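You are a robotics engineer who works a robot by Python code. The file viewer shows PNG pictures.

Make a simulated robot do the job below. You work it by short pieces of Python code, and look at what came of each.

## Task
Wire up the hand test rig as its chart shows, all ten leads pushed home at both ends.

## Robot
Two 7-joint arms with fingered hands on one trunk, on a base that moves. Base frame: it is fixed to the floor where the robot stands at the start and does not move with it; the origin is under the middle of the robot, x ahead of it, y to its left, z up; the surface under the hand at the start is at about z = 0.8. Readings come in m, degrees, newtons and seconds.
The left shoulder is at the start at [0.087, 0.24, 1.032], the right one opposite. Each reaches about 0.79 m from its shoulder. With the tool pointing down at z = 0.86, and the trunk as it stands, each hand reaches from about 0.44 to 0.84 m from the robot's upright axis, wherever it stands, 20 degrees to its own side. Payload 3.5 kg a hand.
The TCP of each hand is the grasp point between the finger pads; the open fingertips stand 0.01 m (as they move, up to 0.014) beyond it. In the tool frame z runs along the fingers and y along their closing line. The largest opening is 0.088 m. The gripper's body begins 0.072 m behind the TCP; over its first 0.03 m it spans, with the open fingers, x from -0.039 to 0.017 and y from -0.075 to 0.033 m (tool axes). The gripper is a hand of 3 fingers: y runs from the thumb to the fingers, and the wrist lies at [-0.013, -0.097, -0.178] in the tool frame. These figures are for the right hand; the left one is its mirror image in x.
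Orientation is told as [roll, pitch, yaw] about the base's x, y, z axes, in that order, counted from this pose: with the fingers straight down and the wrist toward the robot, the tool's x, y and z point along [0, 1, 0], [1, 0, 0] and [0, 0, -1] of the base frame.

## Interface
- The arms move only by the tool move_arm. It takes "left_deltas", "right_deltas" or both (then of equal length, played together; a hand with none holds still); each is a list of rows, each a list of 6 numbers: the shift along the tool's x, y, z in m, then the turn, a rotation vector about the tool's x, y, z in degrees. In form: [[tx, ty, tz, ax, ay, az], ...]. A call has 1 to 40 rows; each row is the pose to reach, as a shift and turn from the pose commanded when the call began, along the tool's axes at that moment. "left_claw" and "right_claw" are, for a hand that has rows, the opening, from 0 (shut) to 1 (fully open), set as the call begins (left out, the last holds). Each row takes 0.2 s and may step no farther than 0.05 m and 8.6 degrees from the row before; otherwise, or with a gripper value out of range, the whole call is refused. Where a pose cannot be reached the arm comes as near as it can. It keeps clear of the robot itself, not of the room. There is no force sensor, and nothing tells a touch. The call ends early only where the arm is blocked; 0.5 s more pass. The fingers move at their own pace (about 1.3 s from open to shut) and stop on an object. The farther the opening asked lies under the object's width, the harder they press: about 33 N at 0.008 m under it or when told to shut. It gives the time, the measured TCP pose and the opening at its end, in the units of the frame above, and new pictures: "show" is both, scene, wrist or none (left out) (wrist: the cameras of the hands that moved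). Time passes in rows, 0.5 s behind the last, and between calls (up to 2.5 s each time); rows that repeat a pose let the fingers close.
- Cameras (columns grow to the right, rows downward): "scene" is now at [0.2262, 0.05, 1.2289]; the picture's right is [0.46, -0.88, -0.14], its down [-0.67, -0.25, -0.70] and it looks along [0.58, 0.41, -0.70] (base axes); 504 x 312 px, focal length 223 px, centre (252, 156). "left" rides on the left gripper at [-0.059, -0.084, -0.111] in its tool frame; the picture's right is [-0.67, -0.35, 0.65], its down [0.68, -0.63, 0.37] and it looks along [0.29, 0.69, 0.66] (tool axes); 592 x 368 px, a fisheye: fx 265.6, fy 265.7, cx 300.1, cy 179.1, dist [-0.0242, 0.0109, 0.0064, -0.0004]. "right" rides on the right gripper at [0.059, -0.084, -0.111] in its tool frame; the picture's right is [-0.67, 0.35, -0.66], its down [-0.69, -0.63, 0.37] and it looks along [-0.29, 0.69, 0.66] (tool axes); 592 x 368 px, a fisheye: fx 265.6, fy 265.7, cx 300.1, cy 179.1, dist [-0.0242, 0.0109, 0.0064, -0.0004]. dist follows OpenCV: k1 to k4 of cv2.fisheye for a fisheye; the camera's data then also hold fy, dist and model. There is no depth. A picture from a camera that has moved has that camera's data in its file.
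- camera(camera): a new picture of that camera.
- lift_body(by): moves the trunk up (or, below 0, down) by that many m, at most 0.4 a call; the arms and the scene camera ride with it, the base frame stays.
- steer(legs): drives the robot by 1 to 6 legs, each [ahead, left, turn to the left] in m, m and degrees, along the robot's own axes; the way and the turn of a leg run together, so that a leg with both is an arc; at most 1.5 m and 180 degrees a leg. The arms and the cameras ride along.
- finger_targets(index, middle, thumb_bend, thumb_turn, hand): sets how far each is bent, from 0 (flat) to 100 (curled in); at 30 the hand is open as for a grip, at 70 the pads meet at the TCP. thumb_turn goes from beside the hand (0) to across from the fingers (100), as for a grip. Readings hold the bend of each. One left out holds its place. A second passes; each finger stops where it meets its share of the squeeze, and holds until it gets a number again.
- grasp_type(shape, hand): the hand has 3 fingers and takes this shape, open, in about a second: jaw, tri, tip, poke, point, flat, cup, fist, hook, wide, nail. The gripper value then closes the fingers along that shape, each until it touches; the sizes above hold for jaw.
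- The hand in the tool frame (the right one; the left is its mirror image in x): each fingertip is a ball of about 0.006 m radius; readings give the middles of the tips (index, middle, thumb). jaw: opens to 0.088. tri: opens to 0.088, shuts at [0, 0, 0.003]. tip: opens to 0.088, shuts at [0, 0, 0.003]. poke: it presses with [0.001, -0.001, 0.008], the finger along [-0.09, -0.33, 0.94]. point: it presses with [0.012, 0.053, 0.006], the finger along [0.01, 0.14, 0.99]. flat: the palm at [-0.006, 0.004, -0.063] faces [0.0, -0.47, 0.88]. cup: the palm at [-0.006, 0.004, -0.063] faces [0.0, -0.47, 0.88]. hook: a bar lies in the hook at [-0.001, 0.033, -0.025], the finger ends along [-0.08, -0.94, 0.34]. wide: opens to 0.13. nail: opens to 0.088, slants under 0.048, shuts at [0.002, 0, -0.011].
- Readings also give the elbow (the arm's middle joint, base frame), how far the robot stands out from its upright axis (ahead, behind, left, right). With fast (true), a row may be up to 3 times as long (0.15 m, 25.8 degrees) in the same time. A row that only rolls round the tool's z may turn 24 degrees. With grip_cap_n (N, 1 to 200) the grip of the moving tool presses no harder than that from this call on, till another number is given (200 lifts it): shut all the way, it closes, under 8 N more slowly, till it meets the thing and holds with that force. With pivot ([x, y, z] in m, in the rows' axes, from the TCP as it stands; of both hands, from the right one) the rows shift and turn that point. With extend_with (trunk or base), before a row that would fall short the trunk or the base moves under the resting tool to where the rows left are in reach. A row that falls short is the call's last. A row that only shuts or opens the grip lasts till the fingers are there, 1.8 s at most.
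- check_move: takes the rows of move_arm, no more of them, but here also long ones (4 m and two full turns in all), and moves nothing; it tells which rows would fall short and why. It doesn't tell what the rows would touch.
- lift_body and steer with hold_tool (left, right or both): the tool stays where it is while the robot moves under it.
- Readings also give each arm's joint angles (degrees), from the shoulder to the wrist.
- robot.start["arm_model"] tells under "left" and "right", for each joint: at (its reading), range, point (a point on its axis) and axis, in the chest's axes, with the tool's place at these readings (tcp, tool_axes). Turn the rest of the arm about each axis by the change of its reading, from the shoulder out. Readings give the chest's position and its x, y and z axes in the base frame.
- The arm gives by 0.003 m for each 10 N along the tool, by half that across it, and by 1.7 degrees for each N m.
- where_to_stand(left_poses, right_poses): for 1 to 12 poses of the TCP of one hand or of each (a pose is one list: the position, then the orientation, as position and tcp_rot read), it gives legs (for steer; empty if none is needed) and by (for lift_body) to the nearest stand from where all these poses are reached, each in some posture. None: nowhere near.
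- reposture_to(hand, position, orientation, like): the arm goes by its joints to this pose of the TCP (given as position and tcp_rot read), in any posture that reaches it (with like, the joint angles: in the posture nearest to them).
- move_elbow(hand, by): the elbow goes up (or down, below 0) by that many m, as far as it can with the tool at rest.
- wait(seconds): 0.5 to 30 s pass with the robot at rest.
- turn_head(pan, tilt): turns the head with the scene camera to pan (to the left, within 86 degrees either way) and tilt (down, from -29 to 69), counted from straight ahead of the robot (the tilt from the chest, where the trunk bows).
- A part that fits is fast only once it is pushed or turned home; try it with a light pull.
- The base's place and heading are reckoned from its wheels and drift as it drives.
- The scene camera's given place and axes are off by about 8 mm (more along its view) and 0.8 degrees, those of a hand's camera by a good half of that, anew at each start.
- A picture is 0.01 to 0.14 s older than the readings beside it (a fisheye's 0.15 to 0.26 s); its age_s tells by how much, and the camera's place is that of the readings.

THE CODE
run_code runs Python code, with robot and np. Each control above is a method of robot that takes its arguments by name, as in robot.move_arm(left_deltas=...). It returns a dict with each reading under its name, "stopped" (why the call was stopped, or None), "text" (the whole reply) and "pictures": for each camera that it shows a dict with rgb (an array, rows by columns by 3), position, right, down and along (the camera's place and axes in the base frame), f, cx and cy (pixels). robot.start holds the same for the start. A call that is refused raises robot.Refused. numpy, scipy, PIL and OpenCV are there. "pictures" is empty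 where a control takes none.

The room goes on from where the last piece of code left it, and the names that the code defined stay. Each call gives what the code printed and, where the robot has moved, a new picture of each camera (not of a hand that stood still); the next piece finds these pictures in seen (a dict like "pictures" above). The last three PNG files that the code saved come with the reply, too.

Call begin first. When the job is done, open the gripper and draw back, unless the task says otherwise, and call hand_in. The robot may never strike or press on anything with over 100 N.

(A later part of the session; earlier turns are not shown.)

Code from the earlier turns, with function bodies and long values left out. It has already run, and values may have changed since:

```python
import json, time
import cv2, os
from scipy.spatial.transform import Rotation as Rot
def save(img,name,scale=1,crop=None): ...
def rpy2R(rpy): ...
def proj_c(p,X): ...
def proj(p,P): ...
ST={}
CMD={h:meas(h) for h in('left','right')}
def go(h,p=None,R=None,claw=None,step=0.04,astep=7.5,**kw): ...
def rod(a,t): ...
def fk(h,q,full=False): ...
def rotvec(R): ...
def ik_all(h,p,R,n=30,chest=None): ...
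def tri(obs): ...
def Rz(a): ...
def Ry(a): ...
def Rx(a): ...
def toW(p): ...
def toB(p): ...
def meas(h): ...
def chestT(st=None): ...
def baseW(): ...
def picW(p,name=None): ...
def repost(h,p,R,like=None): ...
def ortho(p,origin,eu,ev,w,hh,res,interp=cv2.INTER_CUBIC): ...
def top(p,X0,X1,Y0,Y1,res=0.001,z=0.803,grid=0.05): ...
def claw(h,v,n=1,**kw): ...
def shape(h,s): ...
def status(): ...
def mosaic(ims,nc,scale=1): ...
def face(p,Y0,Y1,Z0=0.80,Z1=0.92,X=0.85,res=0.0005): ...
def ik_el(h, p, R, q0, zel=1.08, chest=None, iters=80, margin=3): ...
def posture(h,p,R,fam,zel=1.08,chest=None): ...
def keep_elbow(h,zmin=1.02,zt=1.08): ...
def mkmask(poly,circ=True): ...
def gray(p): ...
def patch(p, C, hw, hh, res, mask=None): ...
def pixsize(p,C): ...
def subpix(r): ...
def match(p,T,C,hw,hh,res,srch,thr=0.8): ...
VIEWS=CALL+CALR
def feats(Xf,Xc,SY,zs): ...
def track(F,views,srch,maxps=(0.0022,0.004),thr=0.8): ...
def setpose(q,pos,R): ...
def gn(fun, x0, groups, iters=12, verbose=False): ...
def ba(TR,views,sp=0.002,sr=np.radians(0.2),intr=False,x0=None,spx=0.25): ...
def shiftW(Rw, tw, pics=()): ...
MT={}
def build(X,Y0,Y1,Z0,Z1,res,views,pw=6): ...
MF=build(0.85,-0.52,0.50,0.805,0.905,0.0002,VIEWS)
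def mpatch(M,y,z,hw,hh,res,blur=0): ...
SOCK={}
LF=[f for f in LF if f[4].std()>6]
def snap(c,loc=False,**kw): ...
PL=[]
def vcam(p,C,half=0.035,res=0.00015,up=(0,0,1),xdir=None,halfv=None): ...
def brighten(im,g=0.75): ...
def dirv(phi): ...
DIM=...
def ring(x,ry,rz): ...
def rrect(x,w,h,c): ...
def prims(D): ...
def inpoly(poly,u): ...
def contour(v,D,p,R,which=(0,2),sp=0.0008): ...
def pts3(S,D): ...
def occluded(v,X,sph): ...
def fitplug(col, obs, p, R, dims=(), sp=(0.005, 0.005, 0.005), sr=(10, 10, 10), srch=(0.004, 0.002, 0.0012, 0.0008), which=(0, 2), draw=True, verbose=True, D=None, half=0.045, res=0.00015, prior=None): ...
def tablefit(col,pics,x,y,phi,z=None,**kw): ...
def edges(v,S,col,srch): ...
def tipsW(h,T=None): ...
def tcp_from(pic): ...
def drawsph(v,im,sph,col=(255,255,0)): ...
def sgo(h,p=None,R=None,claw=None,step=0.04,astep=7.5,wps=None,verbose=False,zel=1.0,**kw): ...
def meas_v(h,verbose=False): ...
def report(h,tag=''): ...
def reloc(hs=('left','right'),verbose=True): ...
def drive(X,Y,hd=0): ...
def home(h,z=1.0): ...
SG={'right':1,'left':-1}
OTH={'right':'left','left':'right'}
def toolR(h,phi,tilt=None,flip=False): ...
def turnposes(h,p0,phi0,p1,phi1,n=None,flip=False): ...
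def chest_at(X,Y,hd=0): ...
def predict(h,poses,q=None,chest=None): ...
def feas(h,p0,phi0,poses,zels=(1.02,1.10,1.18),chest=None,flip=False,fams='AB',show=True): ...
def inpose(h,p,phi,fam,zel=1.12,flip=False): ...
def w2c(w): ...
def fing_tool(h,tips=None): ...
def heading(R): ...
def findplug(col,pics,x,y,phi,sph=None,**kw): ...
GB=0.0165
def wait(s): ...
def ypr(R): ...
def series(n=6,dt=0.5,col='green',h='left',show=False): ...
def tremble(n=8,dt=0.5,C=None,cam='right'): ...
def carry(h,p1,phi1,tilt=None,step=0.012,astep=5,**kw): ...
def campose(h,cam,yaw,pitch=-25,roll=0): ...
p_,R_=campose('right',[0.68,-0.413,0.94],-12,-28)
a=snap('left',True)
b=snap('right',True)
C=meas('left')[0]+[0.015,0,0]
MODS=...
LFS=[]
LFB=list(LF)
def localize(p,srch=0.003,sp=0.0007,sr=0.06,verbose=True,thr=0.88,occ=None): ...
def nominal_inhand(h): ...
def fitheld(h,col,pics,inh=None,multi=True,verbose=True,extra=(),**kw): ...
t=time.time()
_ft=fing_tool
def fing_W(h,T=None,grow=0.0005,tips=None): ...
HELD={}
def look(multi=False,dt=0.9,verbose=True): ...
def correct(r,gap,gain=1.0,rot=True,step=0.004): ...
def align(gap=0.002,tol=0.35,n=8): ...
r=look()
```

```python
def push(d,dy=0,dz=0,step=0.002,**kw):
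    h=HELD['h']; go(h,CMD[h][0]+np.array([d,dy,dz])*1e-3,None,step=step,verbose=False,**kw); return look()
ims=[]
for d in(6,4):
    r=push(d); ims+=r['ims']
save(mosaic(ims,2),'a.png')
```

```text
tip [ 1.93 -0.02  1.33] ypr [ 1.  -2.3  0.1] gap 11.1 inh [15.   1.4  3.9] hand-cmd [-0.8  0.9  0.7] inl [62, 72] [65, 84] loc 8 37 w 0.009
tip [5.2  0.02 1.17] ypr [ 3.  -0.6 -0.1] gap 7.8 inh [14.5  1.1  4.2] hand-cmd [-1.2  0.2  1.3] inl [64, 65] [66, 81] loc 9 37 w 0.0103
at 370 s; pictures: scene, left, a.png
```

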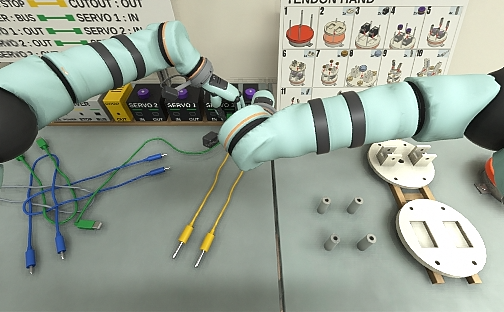

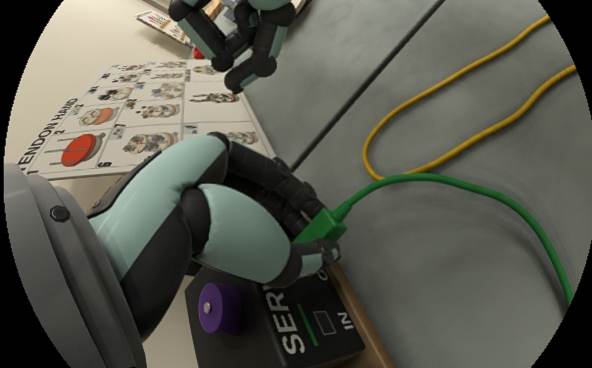

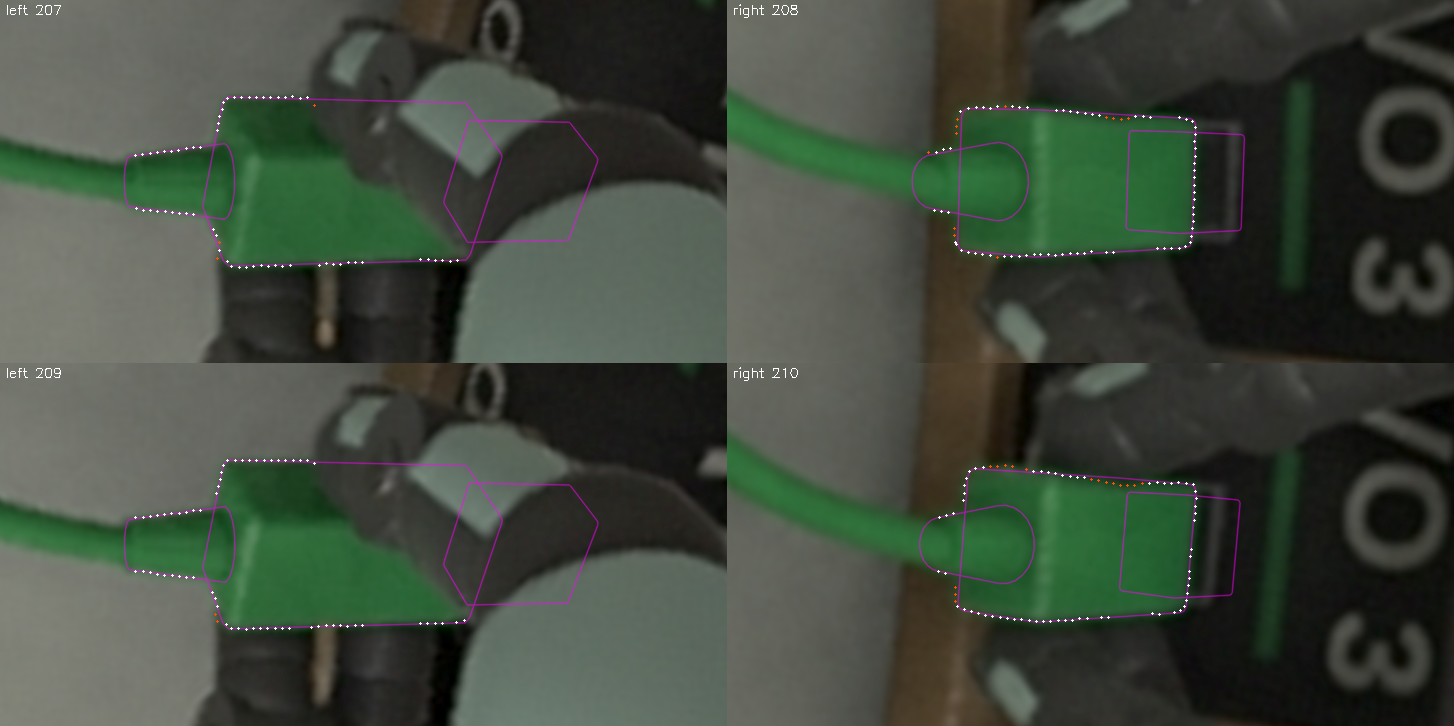

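```python
DIM['green']['Lt']=0.012
ims=[]
r=push(0,0.5,-1.1)
for d in(3,3):
    r=push(d); ims+=r['ims']
print(ST['left_fingertips'])
save(mosaic(ims,2),'a.png')
```

```text
tip [4.36 0.03 1.31] ypr [ 3.  -3.2  0.4] gap 7.6 inh [15.   1.1  3.5] hand-cmd [-1.4 -0.2  1.2] inl [62, 63] [64, 84] loc 8 37 w 0.0103
tip [5.45 0.04 1.19] ypr [ 2.6 -3.7 -0.2] gap 6.5 inh [13.1  1.2  2.9] hand-cmd [-1.4 -0.   0.6] inl [78, 70] [78, 83] loc 8 38 w 0.0104
tip [ 5.9  -0.03  1.09] ypr [ 2.1 -2.6  0.9] gap 6.1 inh [9.8 1.6 3.3] hand-cmd [-0.7  0.3  1.2] inl [70, 59] [72, 70] loc 6 37 w 0.01
[[-0.0073, 0.0119, 0.0027], [0.0071, 0.0117, 0.0031], [0.0003, -0.0111, 0.0029]]
at 374 s; pictures: scene, left, a.png
```

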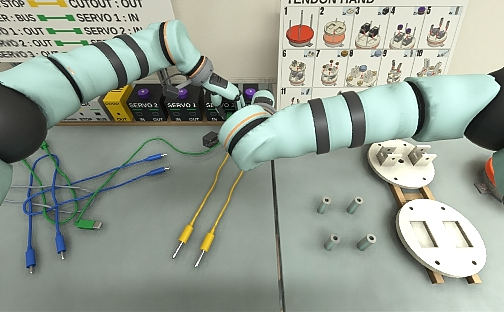

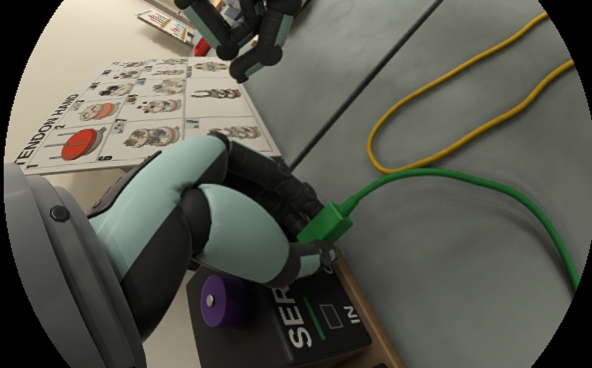

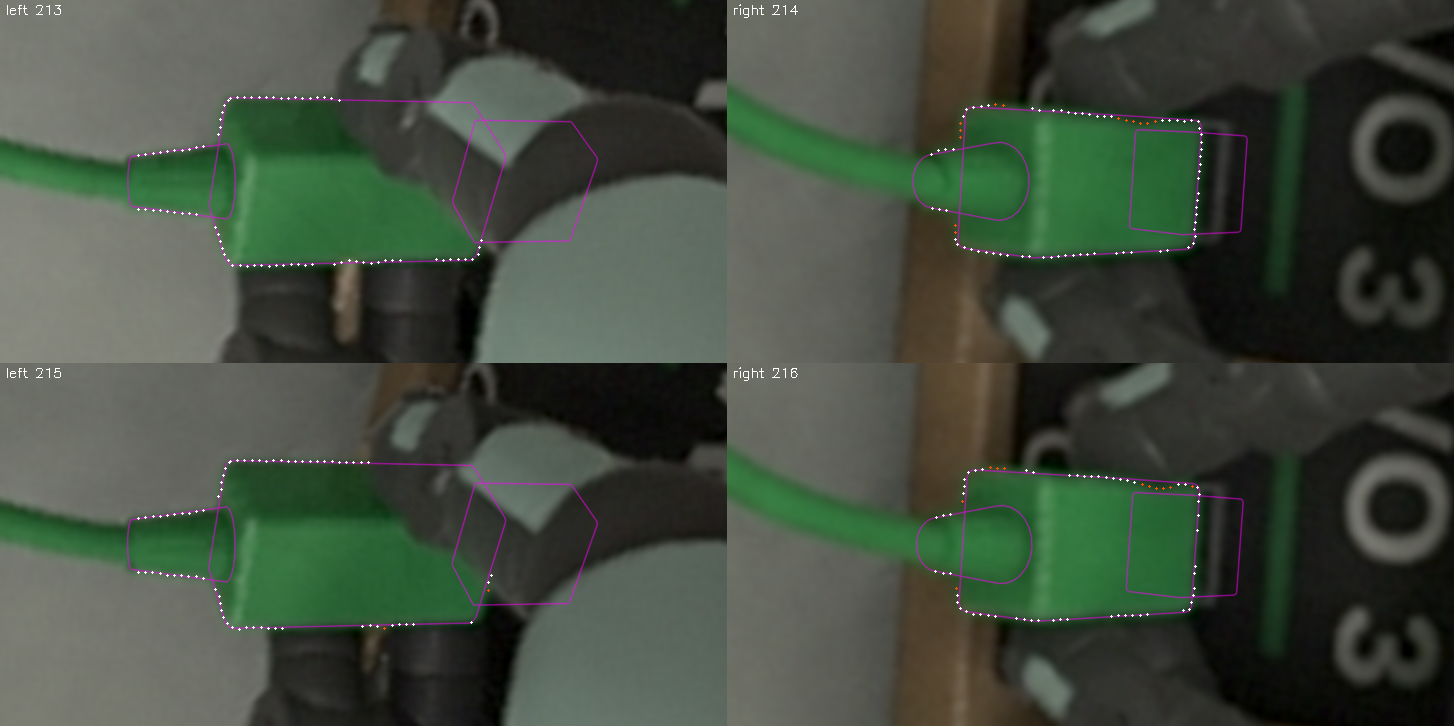

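```python
claw('left',w2c(0.018),n=3,verbose=False); r=look(); ims=r['ims']
go('left',CMD['left'][0]+[-0.009,0,0],None,step=0.003,verbose=False)
HELD['inh']=(HELD['inh'][0]+toolR('left',0).T@np.array([0.009,0,0]),HELD['inh'][1])
r=look(multi=True); ims+=r['ims']
save(mosaic(ims,2),'a.png')
```

```text
tip [5.77 0.2  1.28] ypr [ 2.2 -2.8  1.4] gap 6.2 inh [8.5 1.5 3.3] hand-cmd [0.5 0.5 1.4] inl [79, 53] [82, 57] loc 6 37 w 0.0173
tip [5.68 0.07 1.35] ypr [ 2.  -3.   1.1] gap 6.3 inh [17.6  1.7  2. ] hand-cmd [ 0.4  0.7 -0.3] inl [75, 56] [77, 61] loc 8 35 w 0.0173
at 378 s; pictures: scene, left, a.png
```

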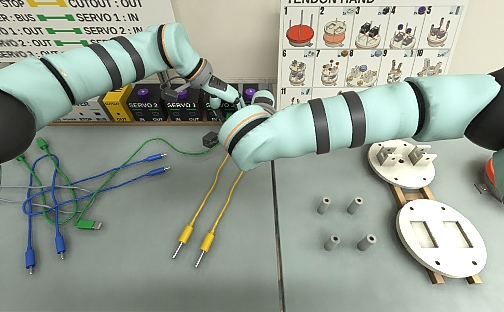

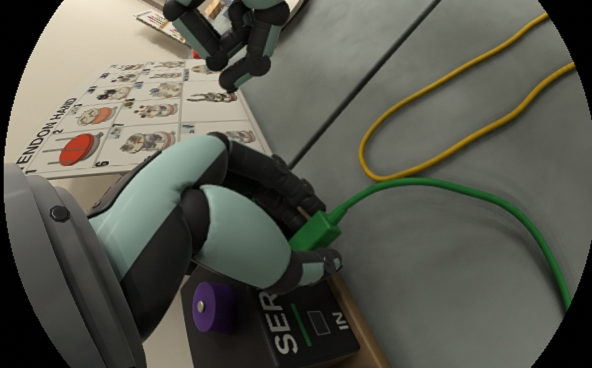

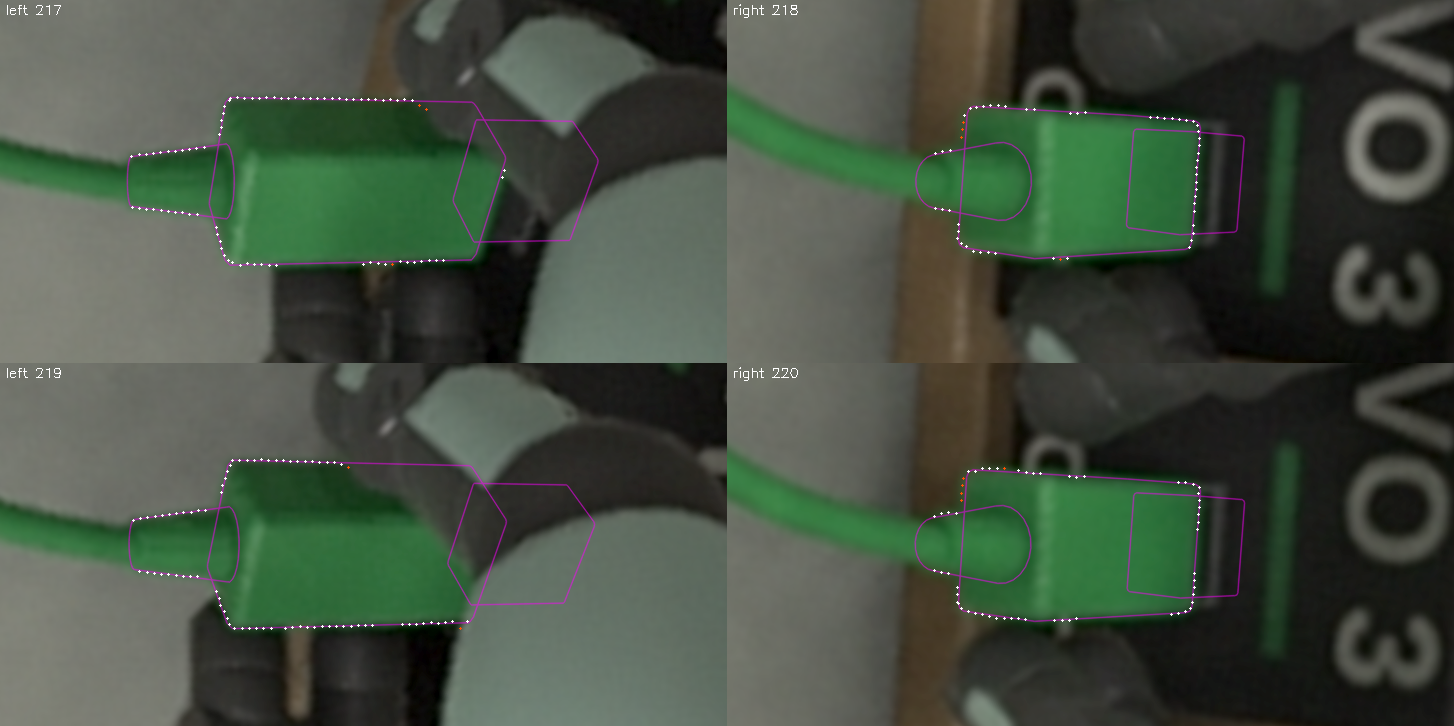

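```python
go('left',CMD['left'][0]+[0.001,-0.001,0.0008],None,verbose=False)
claw('left',0,n=4,grip_cap_n=12,verbose=False); r=look(); ims=r['ims']
for d in(3,3,3):
    r=push(d); ims+=r['ims']
    if r['p'][0]>0.849: break
save(mosaic(ims[-4:],2),'a.png')
```

```text
tip [ 5.68 -0.01  1.21] ypr [ 1.3 -2.4  0.7] gap 6.3 inh [16.2  1.4  2.1] hand-cmd [ 0.7  1.4 -0.9] inl [70, 55] [72, 67] loc 9 37 w 0.0097
tip [ 5.71 -0.24  0.98] ypr [ 2.1  0.  -0. ] gap 6.3 inh [15.4  1.2  3. ] hand-cmd [-1.4  0.8  0.3] inl [67, 56] [69, 71] loc 9 39 w 0.0095
tip [ 6.49 -0.06  1.07] ypr [ 3.   0.1 -0.7] gap 5.5 inh [14.   1.1  3.2] hand-cmd [-2.3  0.7  0.7] inl [75, 63] [77, 81] loc 8 38 w 0.0092
tip [7.05 0.37 1.39] ypr [ 4.8  0.1 -0.4] gap 4.9 inh [12.7  0.4  3. ] hand-cmd [-3.4 -0.   1. ] inl [76, 65] [77, 87] loc 8 38 w 0.0085
at 386 s; pictures: scene, left, a.png
```

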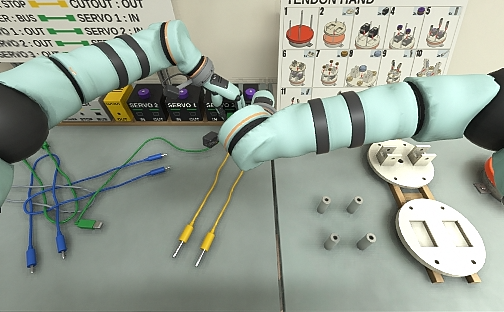

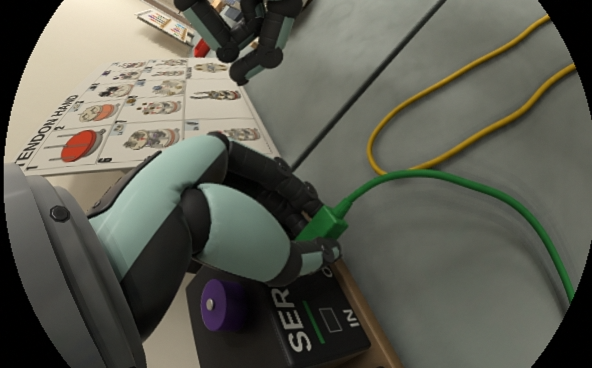

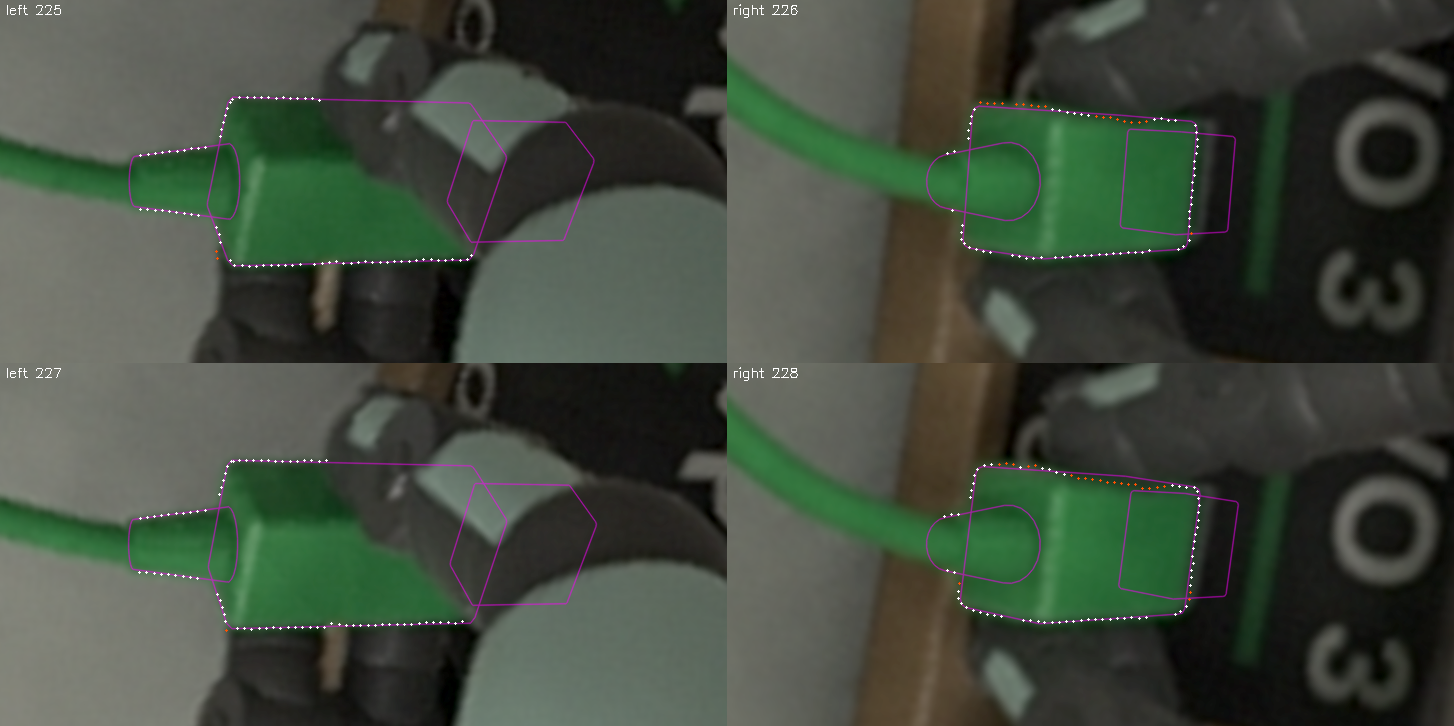

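```python
print('hand rot err',np.degrees(rotvec(HELD['r']['T'][1]@CMD['left'][1].T)))
r=push(-4)
claw('left',w2c(0.022),n=3,verbose=False); r=look()
go('left',CMD['left'][0]+[-0.012,0,0.0],None,step=0.004,verbose=False)
go('left',CMD['left'][0]+[-0.01,0.02,0.07],None,step=0.015,verbose=False)
wait(0.8); b1=snap('right',True); a1=snap('left',True)
sgo('right',[0.80,-0.50,0.885],rpy2R([0,-35,65])); wait(0.8); b2=snap('right',True)
r2=fitplug('green',[b1,b2],r['p'],r['R'],res=0.0001,half=0.035); print((r2['p']-SOCK['s3out'])*1e3)
save(mosaic(r2['ims']+[brighten(vcam(q,r2['p'],0.035,0.0001,halfv=0.025)['rgb'],0.6) for q in(b1,b2)],2),'a.png')
```

```text
hand rot err [-0.2868  0.4012  0.2278]
tip [7.5  0.14 1.33] ypr [ 2.5 -0.9 -0. ] gap 4.5 inh [14.8  0.6  2.8] hand-cmd [-1.1  0.4  0.3] inl [73, 73] [76, 82] loc 8 39 w 0.0083
tip [7.6  0.36 1.48] ypr [ 3.2 -1.4 -0.1] gap 4.4 inh [13.9 -0.5  2.6] hand-cmd [-0.1 -0.6  0.2] inl [77, 57] [80, 66] loc 6 36 w 0.0244
loc right 233 n 53 / 53 face 53 med 0.07 d mm [ 1.1  0.8 -0.4] deg [-0.04 -0.01 -0.04] sd [0.09 0.13 0.14]
loc left 234 n 8 / 8 face 8 med 0.05 d mm [ 0.2  0.8 -0.3] deg [ 0.03  0.01 -0.01] sd [0.26 0.22 0.32]
loc right 235 n 18 / 19 face 15 med 0.12 d mm [-0.9 -0.5 -0.6] deg [ 0.05  0.04 -0.05] sd [0.24 0.15 0.2 ]
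fit green p [ 0.8459 -0.4133  0.8414] ypr [ 2.9 -1.5  2.1] sd mm [0.13 0.07 0.11] deg [0.59 0.33 0.21] inl [73, 42] of [80, 77] {}
[-4.1399 -0.4074  0.9539]
at 397 s; pictures: scene, right, left, a.png
```

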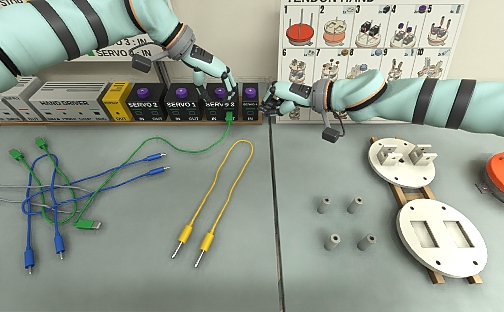

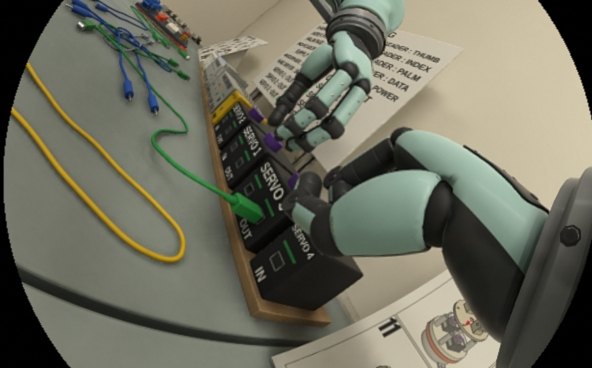

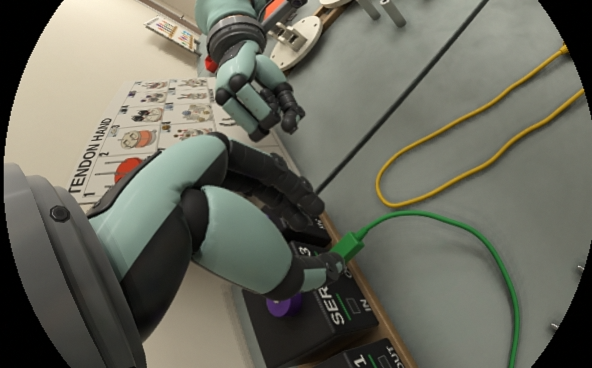

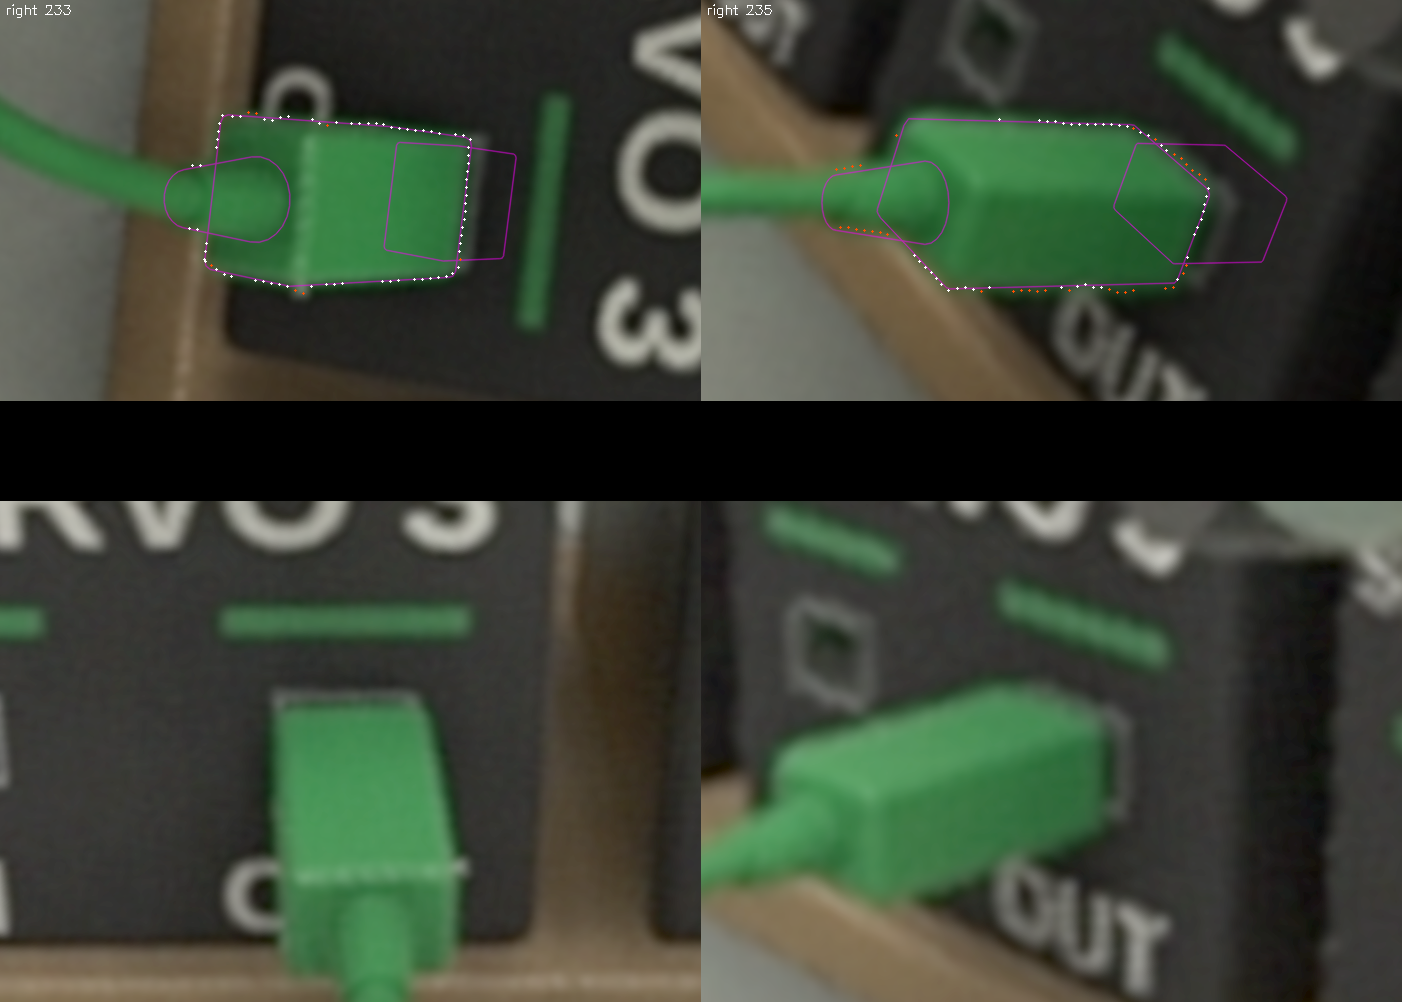

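```python
def depth_of(C,hw,hh,views,M=MF,thr=0.8):
    T=mpatch(M,C[1],C[2],hw,hh,0.0002); ob=[]
    for q in views:
        D=C-q['position']
        if D@q['along']<0.3*np.linalg.norm(D) or pixsize(q,C)>0.0016: continue
        s=match(q,T,C,hw,hh,0.0002,0.002,thr)
        if s: ob.append((q,s[0]))
    if len(ob)<3: return None
    X,e=tri(ob); return ((X-C)*1e3).round(2),len(ob),np.abs(e).max()
AV=VIEWS+PL+[b1,b2]
for n in('index','rINDEX','dDATA','dPOWER','dBUS','cutout','s2in','s2out','s1in','s3in','s4in'):
    s=SOCK[n]; print(n,'hole',depth_of(s,0.0095,0.0075,AV),'bar',depth_of(s+[0,0,0.0135],0.0155,0.004,AV),'label',depth_of(s+[0,0,-0.0195],0.0155,0.0055,AV))
```

```text
index hole None bar None label None
rINDEX hole (array([-0.24,  0.07,  0.14]), 7, np.float64(0.1)) bar (array([ 0.17,  0.04, -0.08]), 5, np.float64(0.1)) label (array([ 0.18, -0.04, -0.09]), 6, np.float64(0.1))
dDATA hole (array([-0.29, -0.01,  0.16]), 7, np.float64(0.1)) bar (array([ 0.23,  0.11, -0.06]), 6, np.float64(0.1)) label (array([ 0.09,  0.  , -0.03]), 4, np.float64(0.1))
dPOWER hole (array([-0.21, -0.07,  0.13]), 6, np.float64(0.1)) bar (array([ 0.2 ,  0.04, -0.05]), 7, np.float64(0.1)) label (array([ 0.07, -0.01, -0.02]), 6, np.float64(0.1))
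dBUS hole (array([-0.29, -0.05,  0.16]), 6, np.float64(0.1)) bar (array([ 0.08,  0.03, -0.01]), 6, np.float64(0.1)) label (array([-0.05, -0.01,  0.05]), 7, np.float64(0.1))
cutout hole (array([-0.3 , -0.02,  0.16]), 10, np.float64(0.1)) bar None label (array([-0.03,  0.01,  0.04]), 9, np.float64(0.1))
s2in hole (array([-0.31,  0.02,  0.12]), 12, np.float64(0.4)) bar (array([ 0.04, -0.02, -0.06]), 11, np.float64(0.4)) label (array([-0.05,  0.01,  0.08]), 12, np.float64(0.2))
s2out hole (array([-0.33, -0.02,  0.13]), 11, np.float64(0.5)) bar (array([-0.08,  0.01, -0.02]), 9, np.float64(0.4)) label (array([-0.06,  0.02, -0.  ]), 11, np.float64(0.4))
s1in hole (array([-0.12,  0.03,  0.  ]), 9, np.float64(0.5)) bar (array([-0.  ,  0.07, -0.03]), 10, np.float64(0.5)) label (array([ 0.13,  0.04, -0.06]), 11, np.float64(0.5))
s3in hole (array([-0.34,  0.06,  0.14]), 5, np.float64(0.1)) bar (array([-0.02,  0.04, -0.03]), 5, np.float64(0.1)) label (array([ 0.08,  0.  , -0.05]), 7, np.float64(0.4))
s4in hole (array([-0.42,  0.03,  0.06]), 4, np.float64(0.5)) bar (array([-0.18, -0.06, -0.04]), 4, np.float64(0.5)) label (array([ 0.03, -0.04, -0.1 ]), 5, np.float64(0.6))
at 397 s; pictures: none, as the robot has not moved
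```

```python
for n in SOCK: SOCK[n][2]+=0.00014
def observer(h,sock,yaw=12,dy=0.0,X=0.68,z=0.94,pitch=-28):
    s=SG[h]; return campose(h,[X,SOCK[sock][1]-s*dy,z],-s*yaw,pitch)
p_,R_=observer('right','s3out',dy=0.008)
sgo('right',wps=[([0.77,-0.52,0.895],rpy2R([0,-28,10])),(p_,R_)])
pf=r2['p']; gp=np.array([pf[0]-0.0185,SOCK['s3out'][1]-0.0012,0.8445])
sgo('left',wps=[(gp+[0,0,0.03],toolR('left',0)),(gp,None,0.008)])
HELD['inh']=(toolR('left',0).T@(pf-gp),toolR('left',0).T@r2['R'])
r=look(multi=True)
claw('left',0,n=4,grip_cap_n=18,verbose=False); r=look()
ims=[]
for d in(3,2,2):
    r=push(d); r=look(dt=2); ims+=r['ims']; print('   rot',np.degrees(rotvec(r['T'][1]@CMD['left'][1].T)).round(2),ST['left_fingertips'])
    if r['p'][0]>0.849: break
save(mosaic(ims[-4:],2),'a.png')
```

```text
tip [7.46 0.39 1.47] ypr [ 3.3 -1.5  0.5] gap 4.5 inh [17.9 -0.4  4.3] hand-cmd [0.  0.5 0.3] inl [73, 56] [79, 66] loc 5 34 w 0.0246
tip [7.54 0.23 1.21] ypr [ 1.7 -1.3  1.1] gap 4.5 inh [18.  -0.9  4.3] hand-cmd [-0.   0.2  0.1] inl [54, 68] [54, 76] loc 8 35 w 0.0099
tip [7.49 0.58 1.82] ypr [ 3.3 -0.6  3.3] gap 4.5 inh [17.  -1.4  4.2] hand-cmd [-2.1 -0.3  0.8] inl [58, 57] [58, 72] loc 11 36 w 0.0099
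tip [7.66 0.55 1.9 ] ypr [ 2.6 -1.   2.9] gap 4.3 inh [17.  -1.1  4.2] hand-cmd [-2.   0.1  0.9] inl [60, 56] [60, 71] loc 8 36 w 0.0091
   rot [-0.01  0.21  0.04] [[-0.0067, 0.0101, 0.004], [0.0071, 0.0092, 0.0037], [0.0001, -0.0119, 0.0024]]
tip [8.68 0.5  1.82] ypr [ 2.7 -0.6  3.4] gap 3.3 inh [16.8 -1.1  4.4] hand-cmd [-2.7  0.   1. ] inl [59, 53] [59, 64] loc 9 37 w 0.009
tip [8.77 0.54 1.73] ypr [ 1.9 -0.8  4.9] gap 3.2 inh [16.5 -1.   4.4] hand-cmd [-2.3  0.3  1. ] inl [50, 48] [50, 65] loc 6 37 w 0.0092
   rot [0.   0.23 0.07] [[-0.0082, 0.0085, 0.0034], [0.0071, 0.0092, 0.0037], [-0.0006, -0.0134, 0.0016]]
tip [10.65  0.01  1.07] ypr [0.6 0.5 3.1] gap 1.4 inh [16.3 -0.7  4.9] hand-cmd [-2.3  0.4  1.1] inl [48, 51] [48, 66] loc 7 36 w 0.0094
tip [10.77 -0.06  1.05] ypr [1.  0.4 2.5] gap 1.2 inh [16.8 -0.8  4.8] hand-cmd [-2.7  0.1  0.9] inl [46, 45] [46, 58] loc 9 36 w 0.0094
   rot [-0.02  0.3  -0.01] [[-0.0082, 0.0085, 0.0034], [0.0083, 0.009, 0.0028], [-0.0006, -0.0134, 0.0016]]
at 416 s; pictures: scene, right, left, a.png
```

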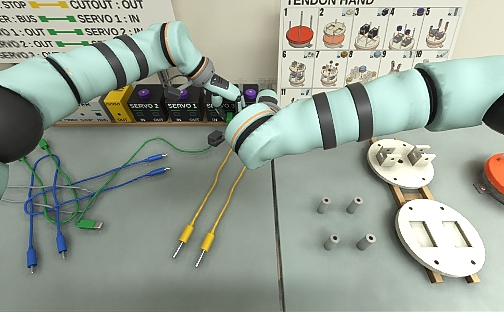

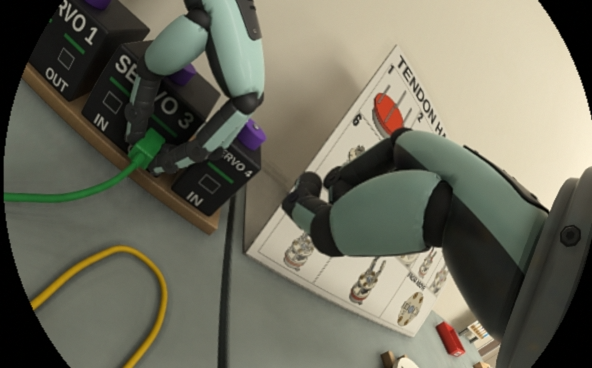

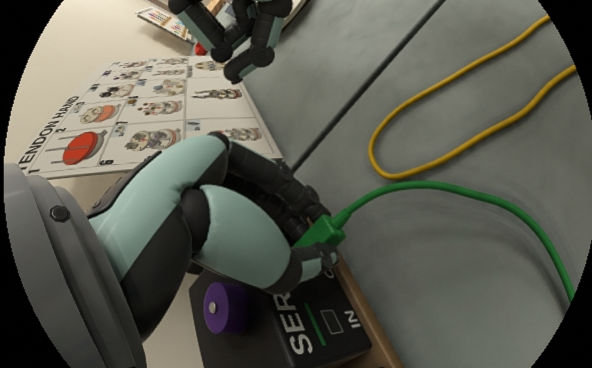

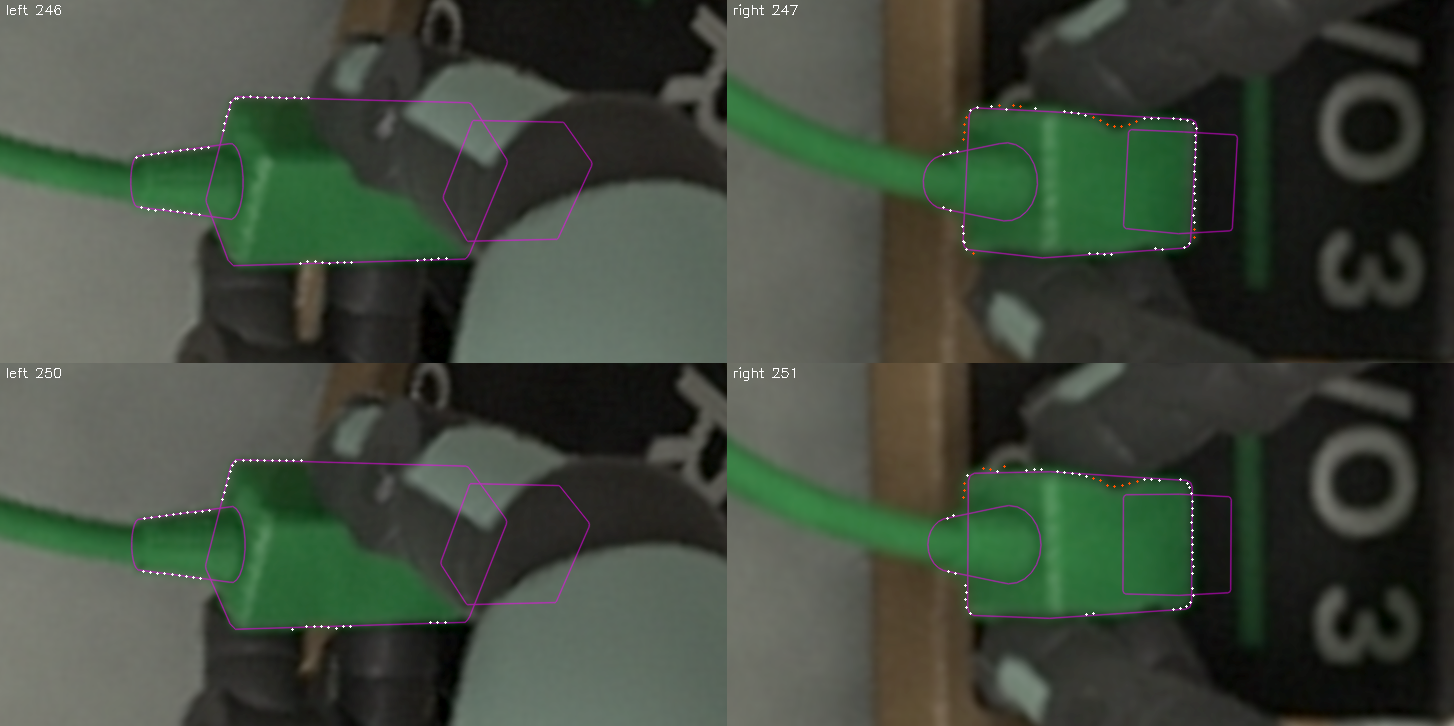

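```python
ims=[]
for d in(2,1.5,1.5):
    r=push(d); ims+=r['ims']; print('   rot',np.degrees(rotvec(r['T'][1]@CMD['left'][1].T)).round(2),ST['left_fingertips'])
    if (r['T'][0]-CMD['left'][0])[0]<-0.0048: break
r=push(-4.5)
claw('left',w2c(0.022),n=3,verbose=False); r=look(); ims+=r['ims']
save(mosaic(ims[-4:],2),'a.png')
```

```text
tip [10.66 -0.05  1.06] ypr [1.1 0.3 2.9] gap 1.3 inh [16.3 -0.8  4.8] hand-cmd [-4.3  0.1  1. ] inl [47, 45] [47, 57] loc 9 36 w 0.0092
   rot [0.04 0.28 0.06] [[-0.0082, 0.0085, 0.0034], [0.0083, 0.009, 0.0028], [-0.0006, -0.0134, 0.0016]]
tip [10.98 -0.03  0.95] ypr [ 0.8 -0.4  2.5] gap 1.0 inh [15.6 -1.3  4.7] hand-cmd [-4.8 -0.3  0.7] inl [51, 42] [52, 56] loc 10 36 w 0.0088
   rot [ 0.04  0.39 -0.04] [[-0.0082, 0.0085, 0.0034], [0.0083, 0.009, 0.0028], [-0.0006, -0.0134, 0.0016]]
tip [10.94 -0.09  1.18] ypr [ 1.2 -0.8  1.4] gap 1.1 inh [13.4 -1.2  4.2] hand-cmd [-4.1 -0.3  0.4] inl [56, 57] [57, 73] loc 9 37 w 0.0097
   rot [-0.01  0.34 -0.1 ] [[-0.0082, 0.0085, 0.0034], [0.0083, 0.009, 0.0028], [-0.0024, -0.0131, 0.0018]]
tip [10.78 -0.22  1.23] ypr [ 0.6 -0.8  1.6] gap 1.2 inh [14.4 -0.9  4.5] hand-cmd [-0.8 -0.1  0.7] inl [51, 56] [54, 66] loc 6 37 w 0.0097
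tip [11.    0.08  1.22] ypr [ 0.7 -1.3  1.2] gap 1.0 inh [13.2 -1.1  5. ] hand-cmd [ 0.6 -0.   1. ] inl [80, 55] [85, 62] loc 6 35 w 0.0249
at 424 s; pictures: scene, left, a.png
```

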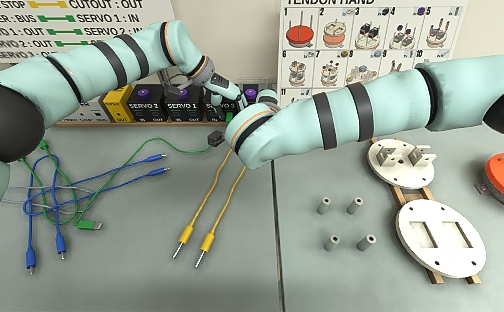

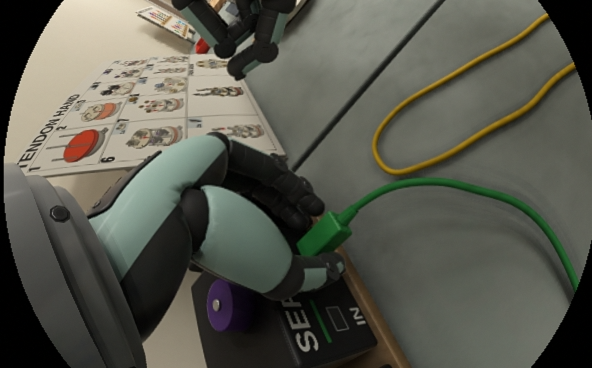

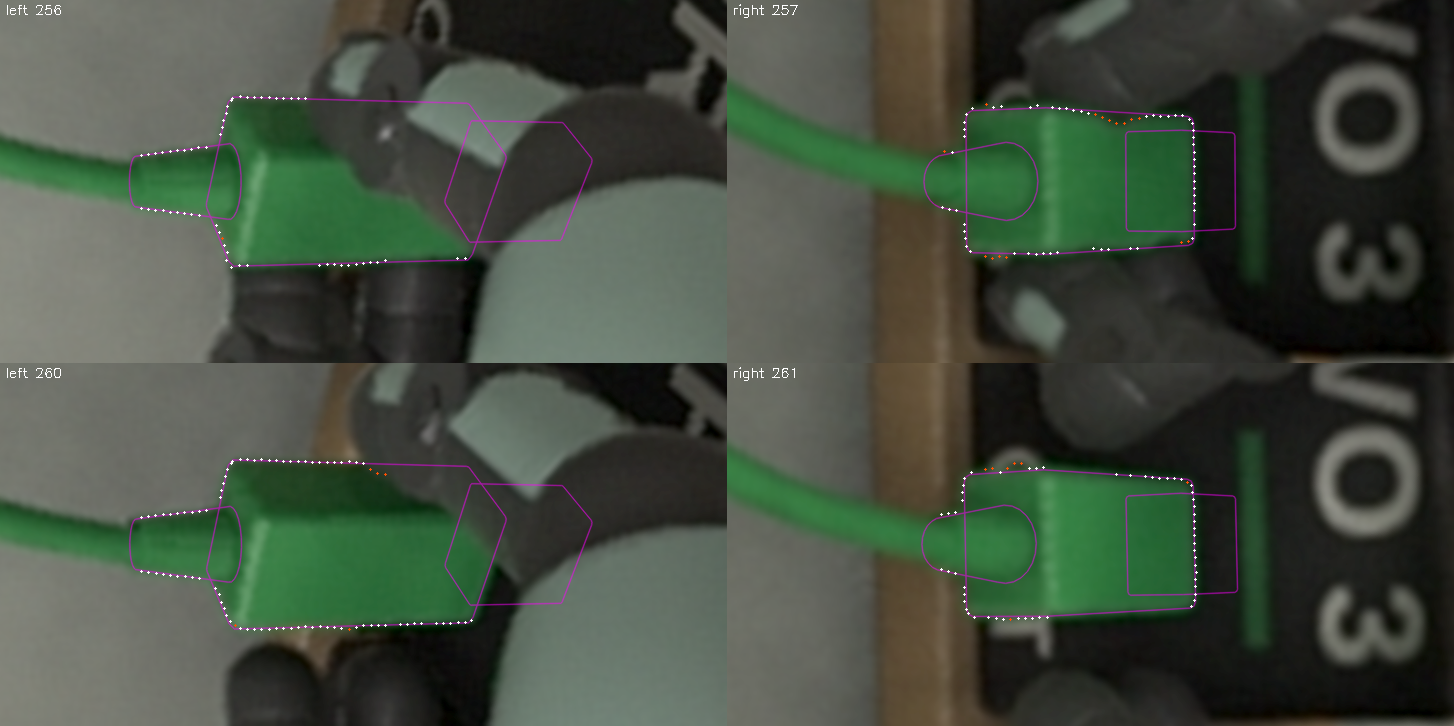

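```python
go('left',CMD['left'][0]+[-0.008,0,0.0],None,step=0.004,verbose=False)
sgo('left',wps=[(CMD['left'][0]+[-0.005,0.0,0.04],None,0.015),([0.72,-0.25,0.95],None)])
VB=[]
wait(0.8); VB.append(snap('right',True))
for p_,rpy in[([0.78,-0.44,0.89],[0,-35,-15]),([0.80,-0.49,0.88],[0,-40,45]),([0.81,-0.49,0.89],[0,-35,80]),([0.79,-0.47,0.89],[0,0,60])]:
    try: sgo('right',p_,rpy2R(rpy)); wait(0.8); VB.append(snap('right',True))
    except RuntimeError: pass
r2=fitplug('green',VB,r['p'],r['R'],res=0.00012,half=0.035,dims=('L','W','H','r0','r1'),srch=(0.002,0.0012,0.0008,0.0008)); print((r2['p']-SOCK['s3out'])*1e3)
save(mosaic(r2['ims'],3),'a.png'); save(mosaic([brighten(vcam(q,r2['p'],0.03,0.0001,halfv=0.02)['rgb'],0.55) for q in VB[2:]],3),'b.png')
```

```text
loc right 262 n 51 / 51 face 51 med 0.07 d mm [ 0.3  0.8 -0.6] deg [-0.02  0.03 -0.1 ] sd [0.1  0.13 0.14]
loc right 263 n 67 / 68 face 67 med 0.07 d mm [ 0.8  0.9 -0.1] deg [ 0.03  0.02 -0.03] sd [0.08 0.11 0.14]
loc right 264 n 58 / 58 face 39 med 0.07 d mm [-0.3  0.7 -0.1] deg [-0.01  0.04 -0.09] sd [0.14 0.08 0.09]
loc right 265 n 15 / 17 face 15 med 0.08 d mm [-0.4 -0.1 -0.4] deg [ 0.04  0.02 -0.02] sd [0.24 0.21 0.19]
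loc right 266 n 27 / 27 face 11 med 0.07 d mm [-1.2 -0.2  0.3] deg [ 0.   -0.1   0.01] sd [0.14 0.12 0.17]
fit green p [ 0.8495 -0.4131  0.8407] ypr [0.1 0.1 1.1] sd mm [0.1  0.07 0.07] deg [0.51 0.2  0.17] inl [45, 68, 49, 94, 30] of [52, 80, 57, 104, 32] {'L': np.float64(29.13), 'W': np.float64(15.03), 'H': np.float64(11.77), 'r0': np.float64(3.95), 'r1': np.float64(2.77)}
[-0.4738 -0.202   0.1366]
at 442 s; pictures: scene, right, left, a.png, b.png
```

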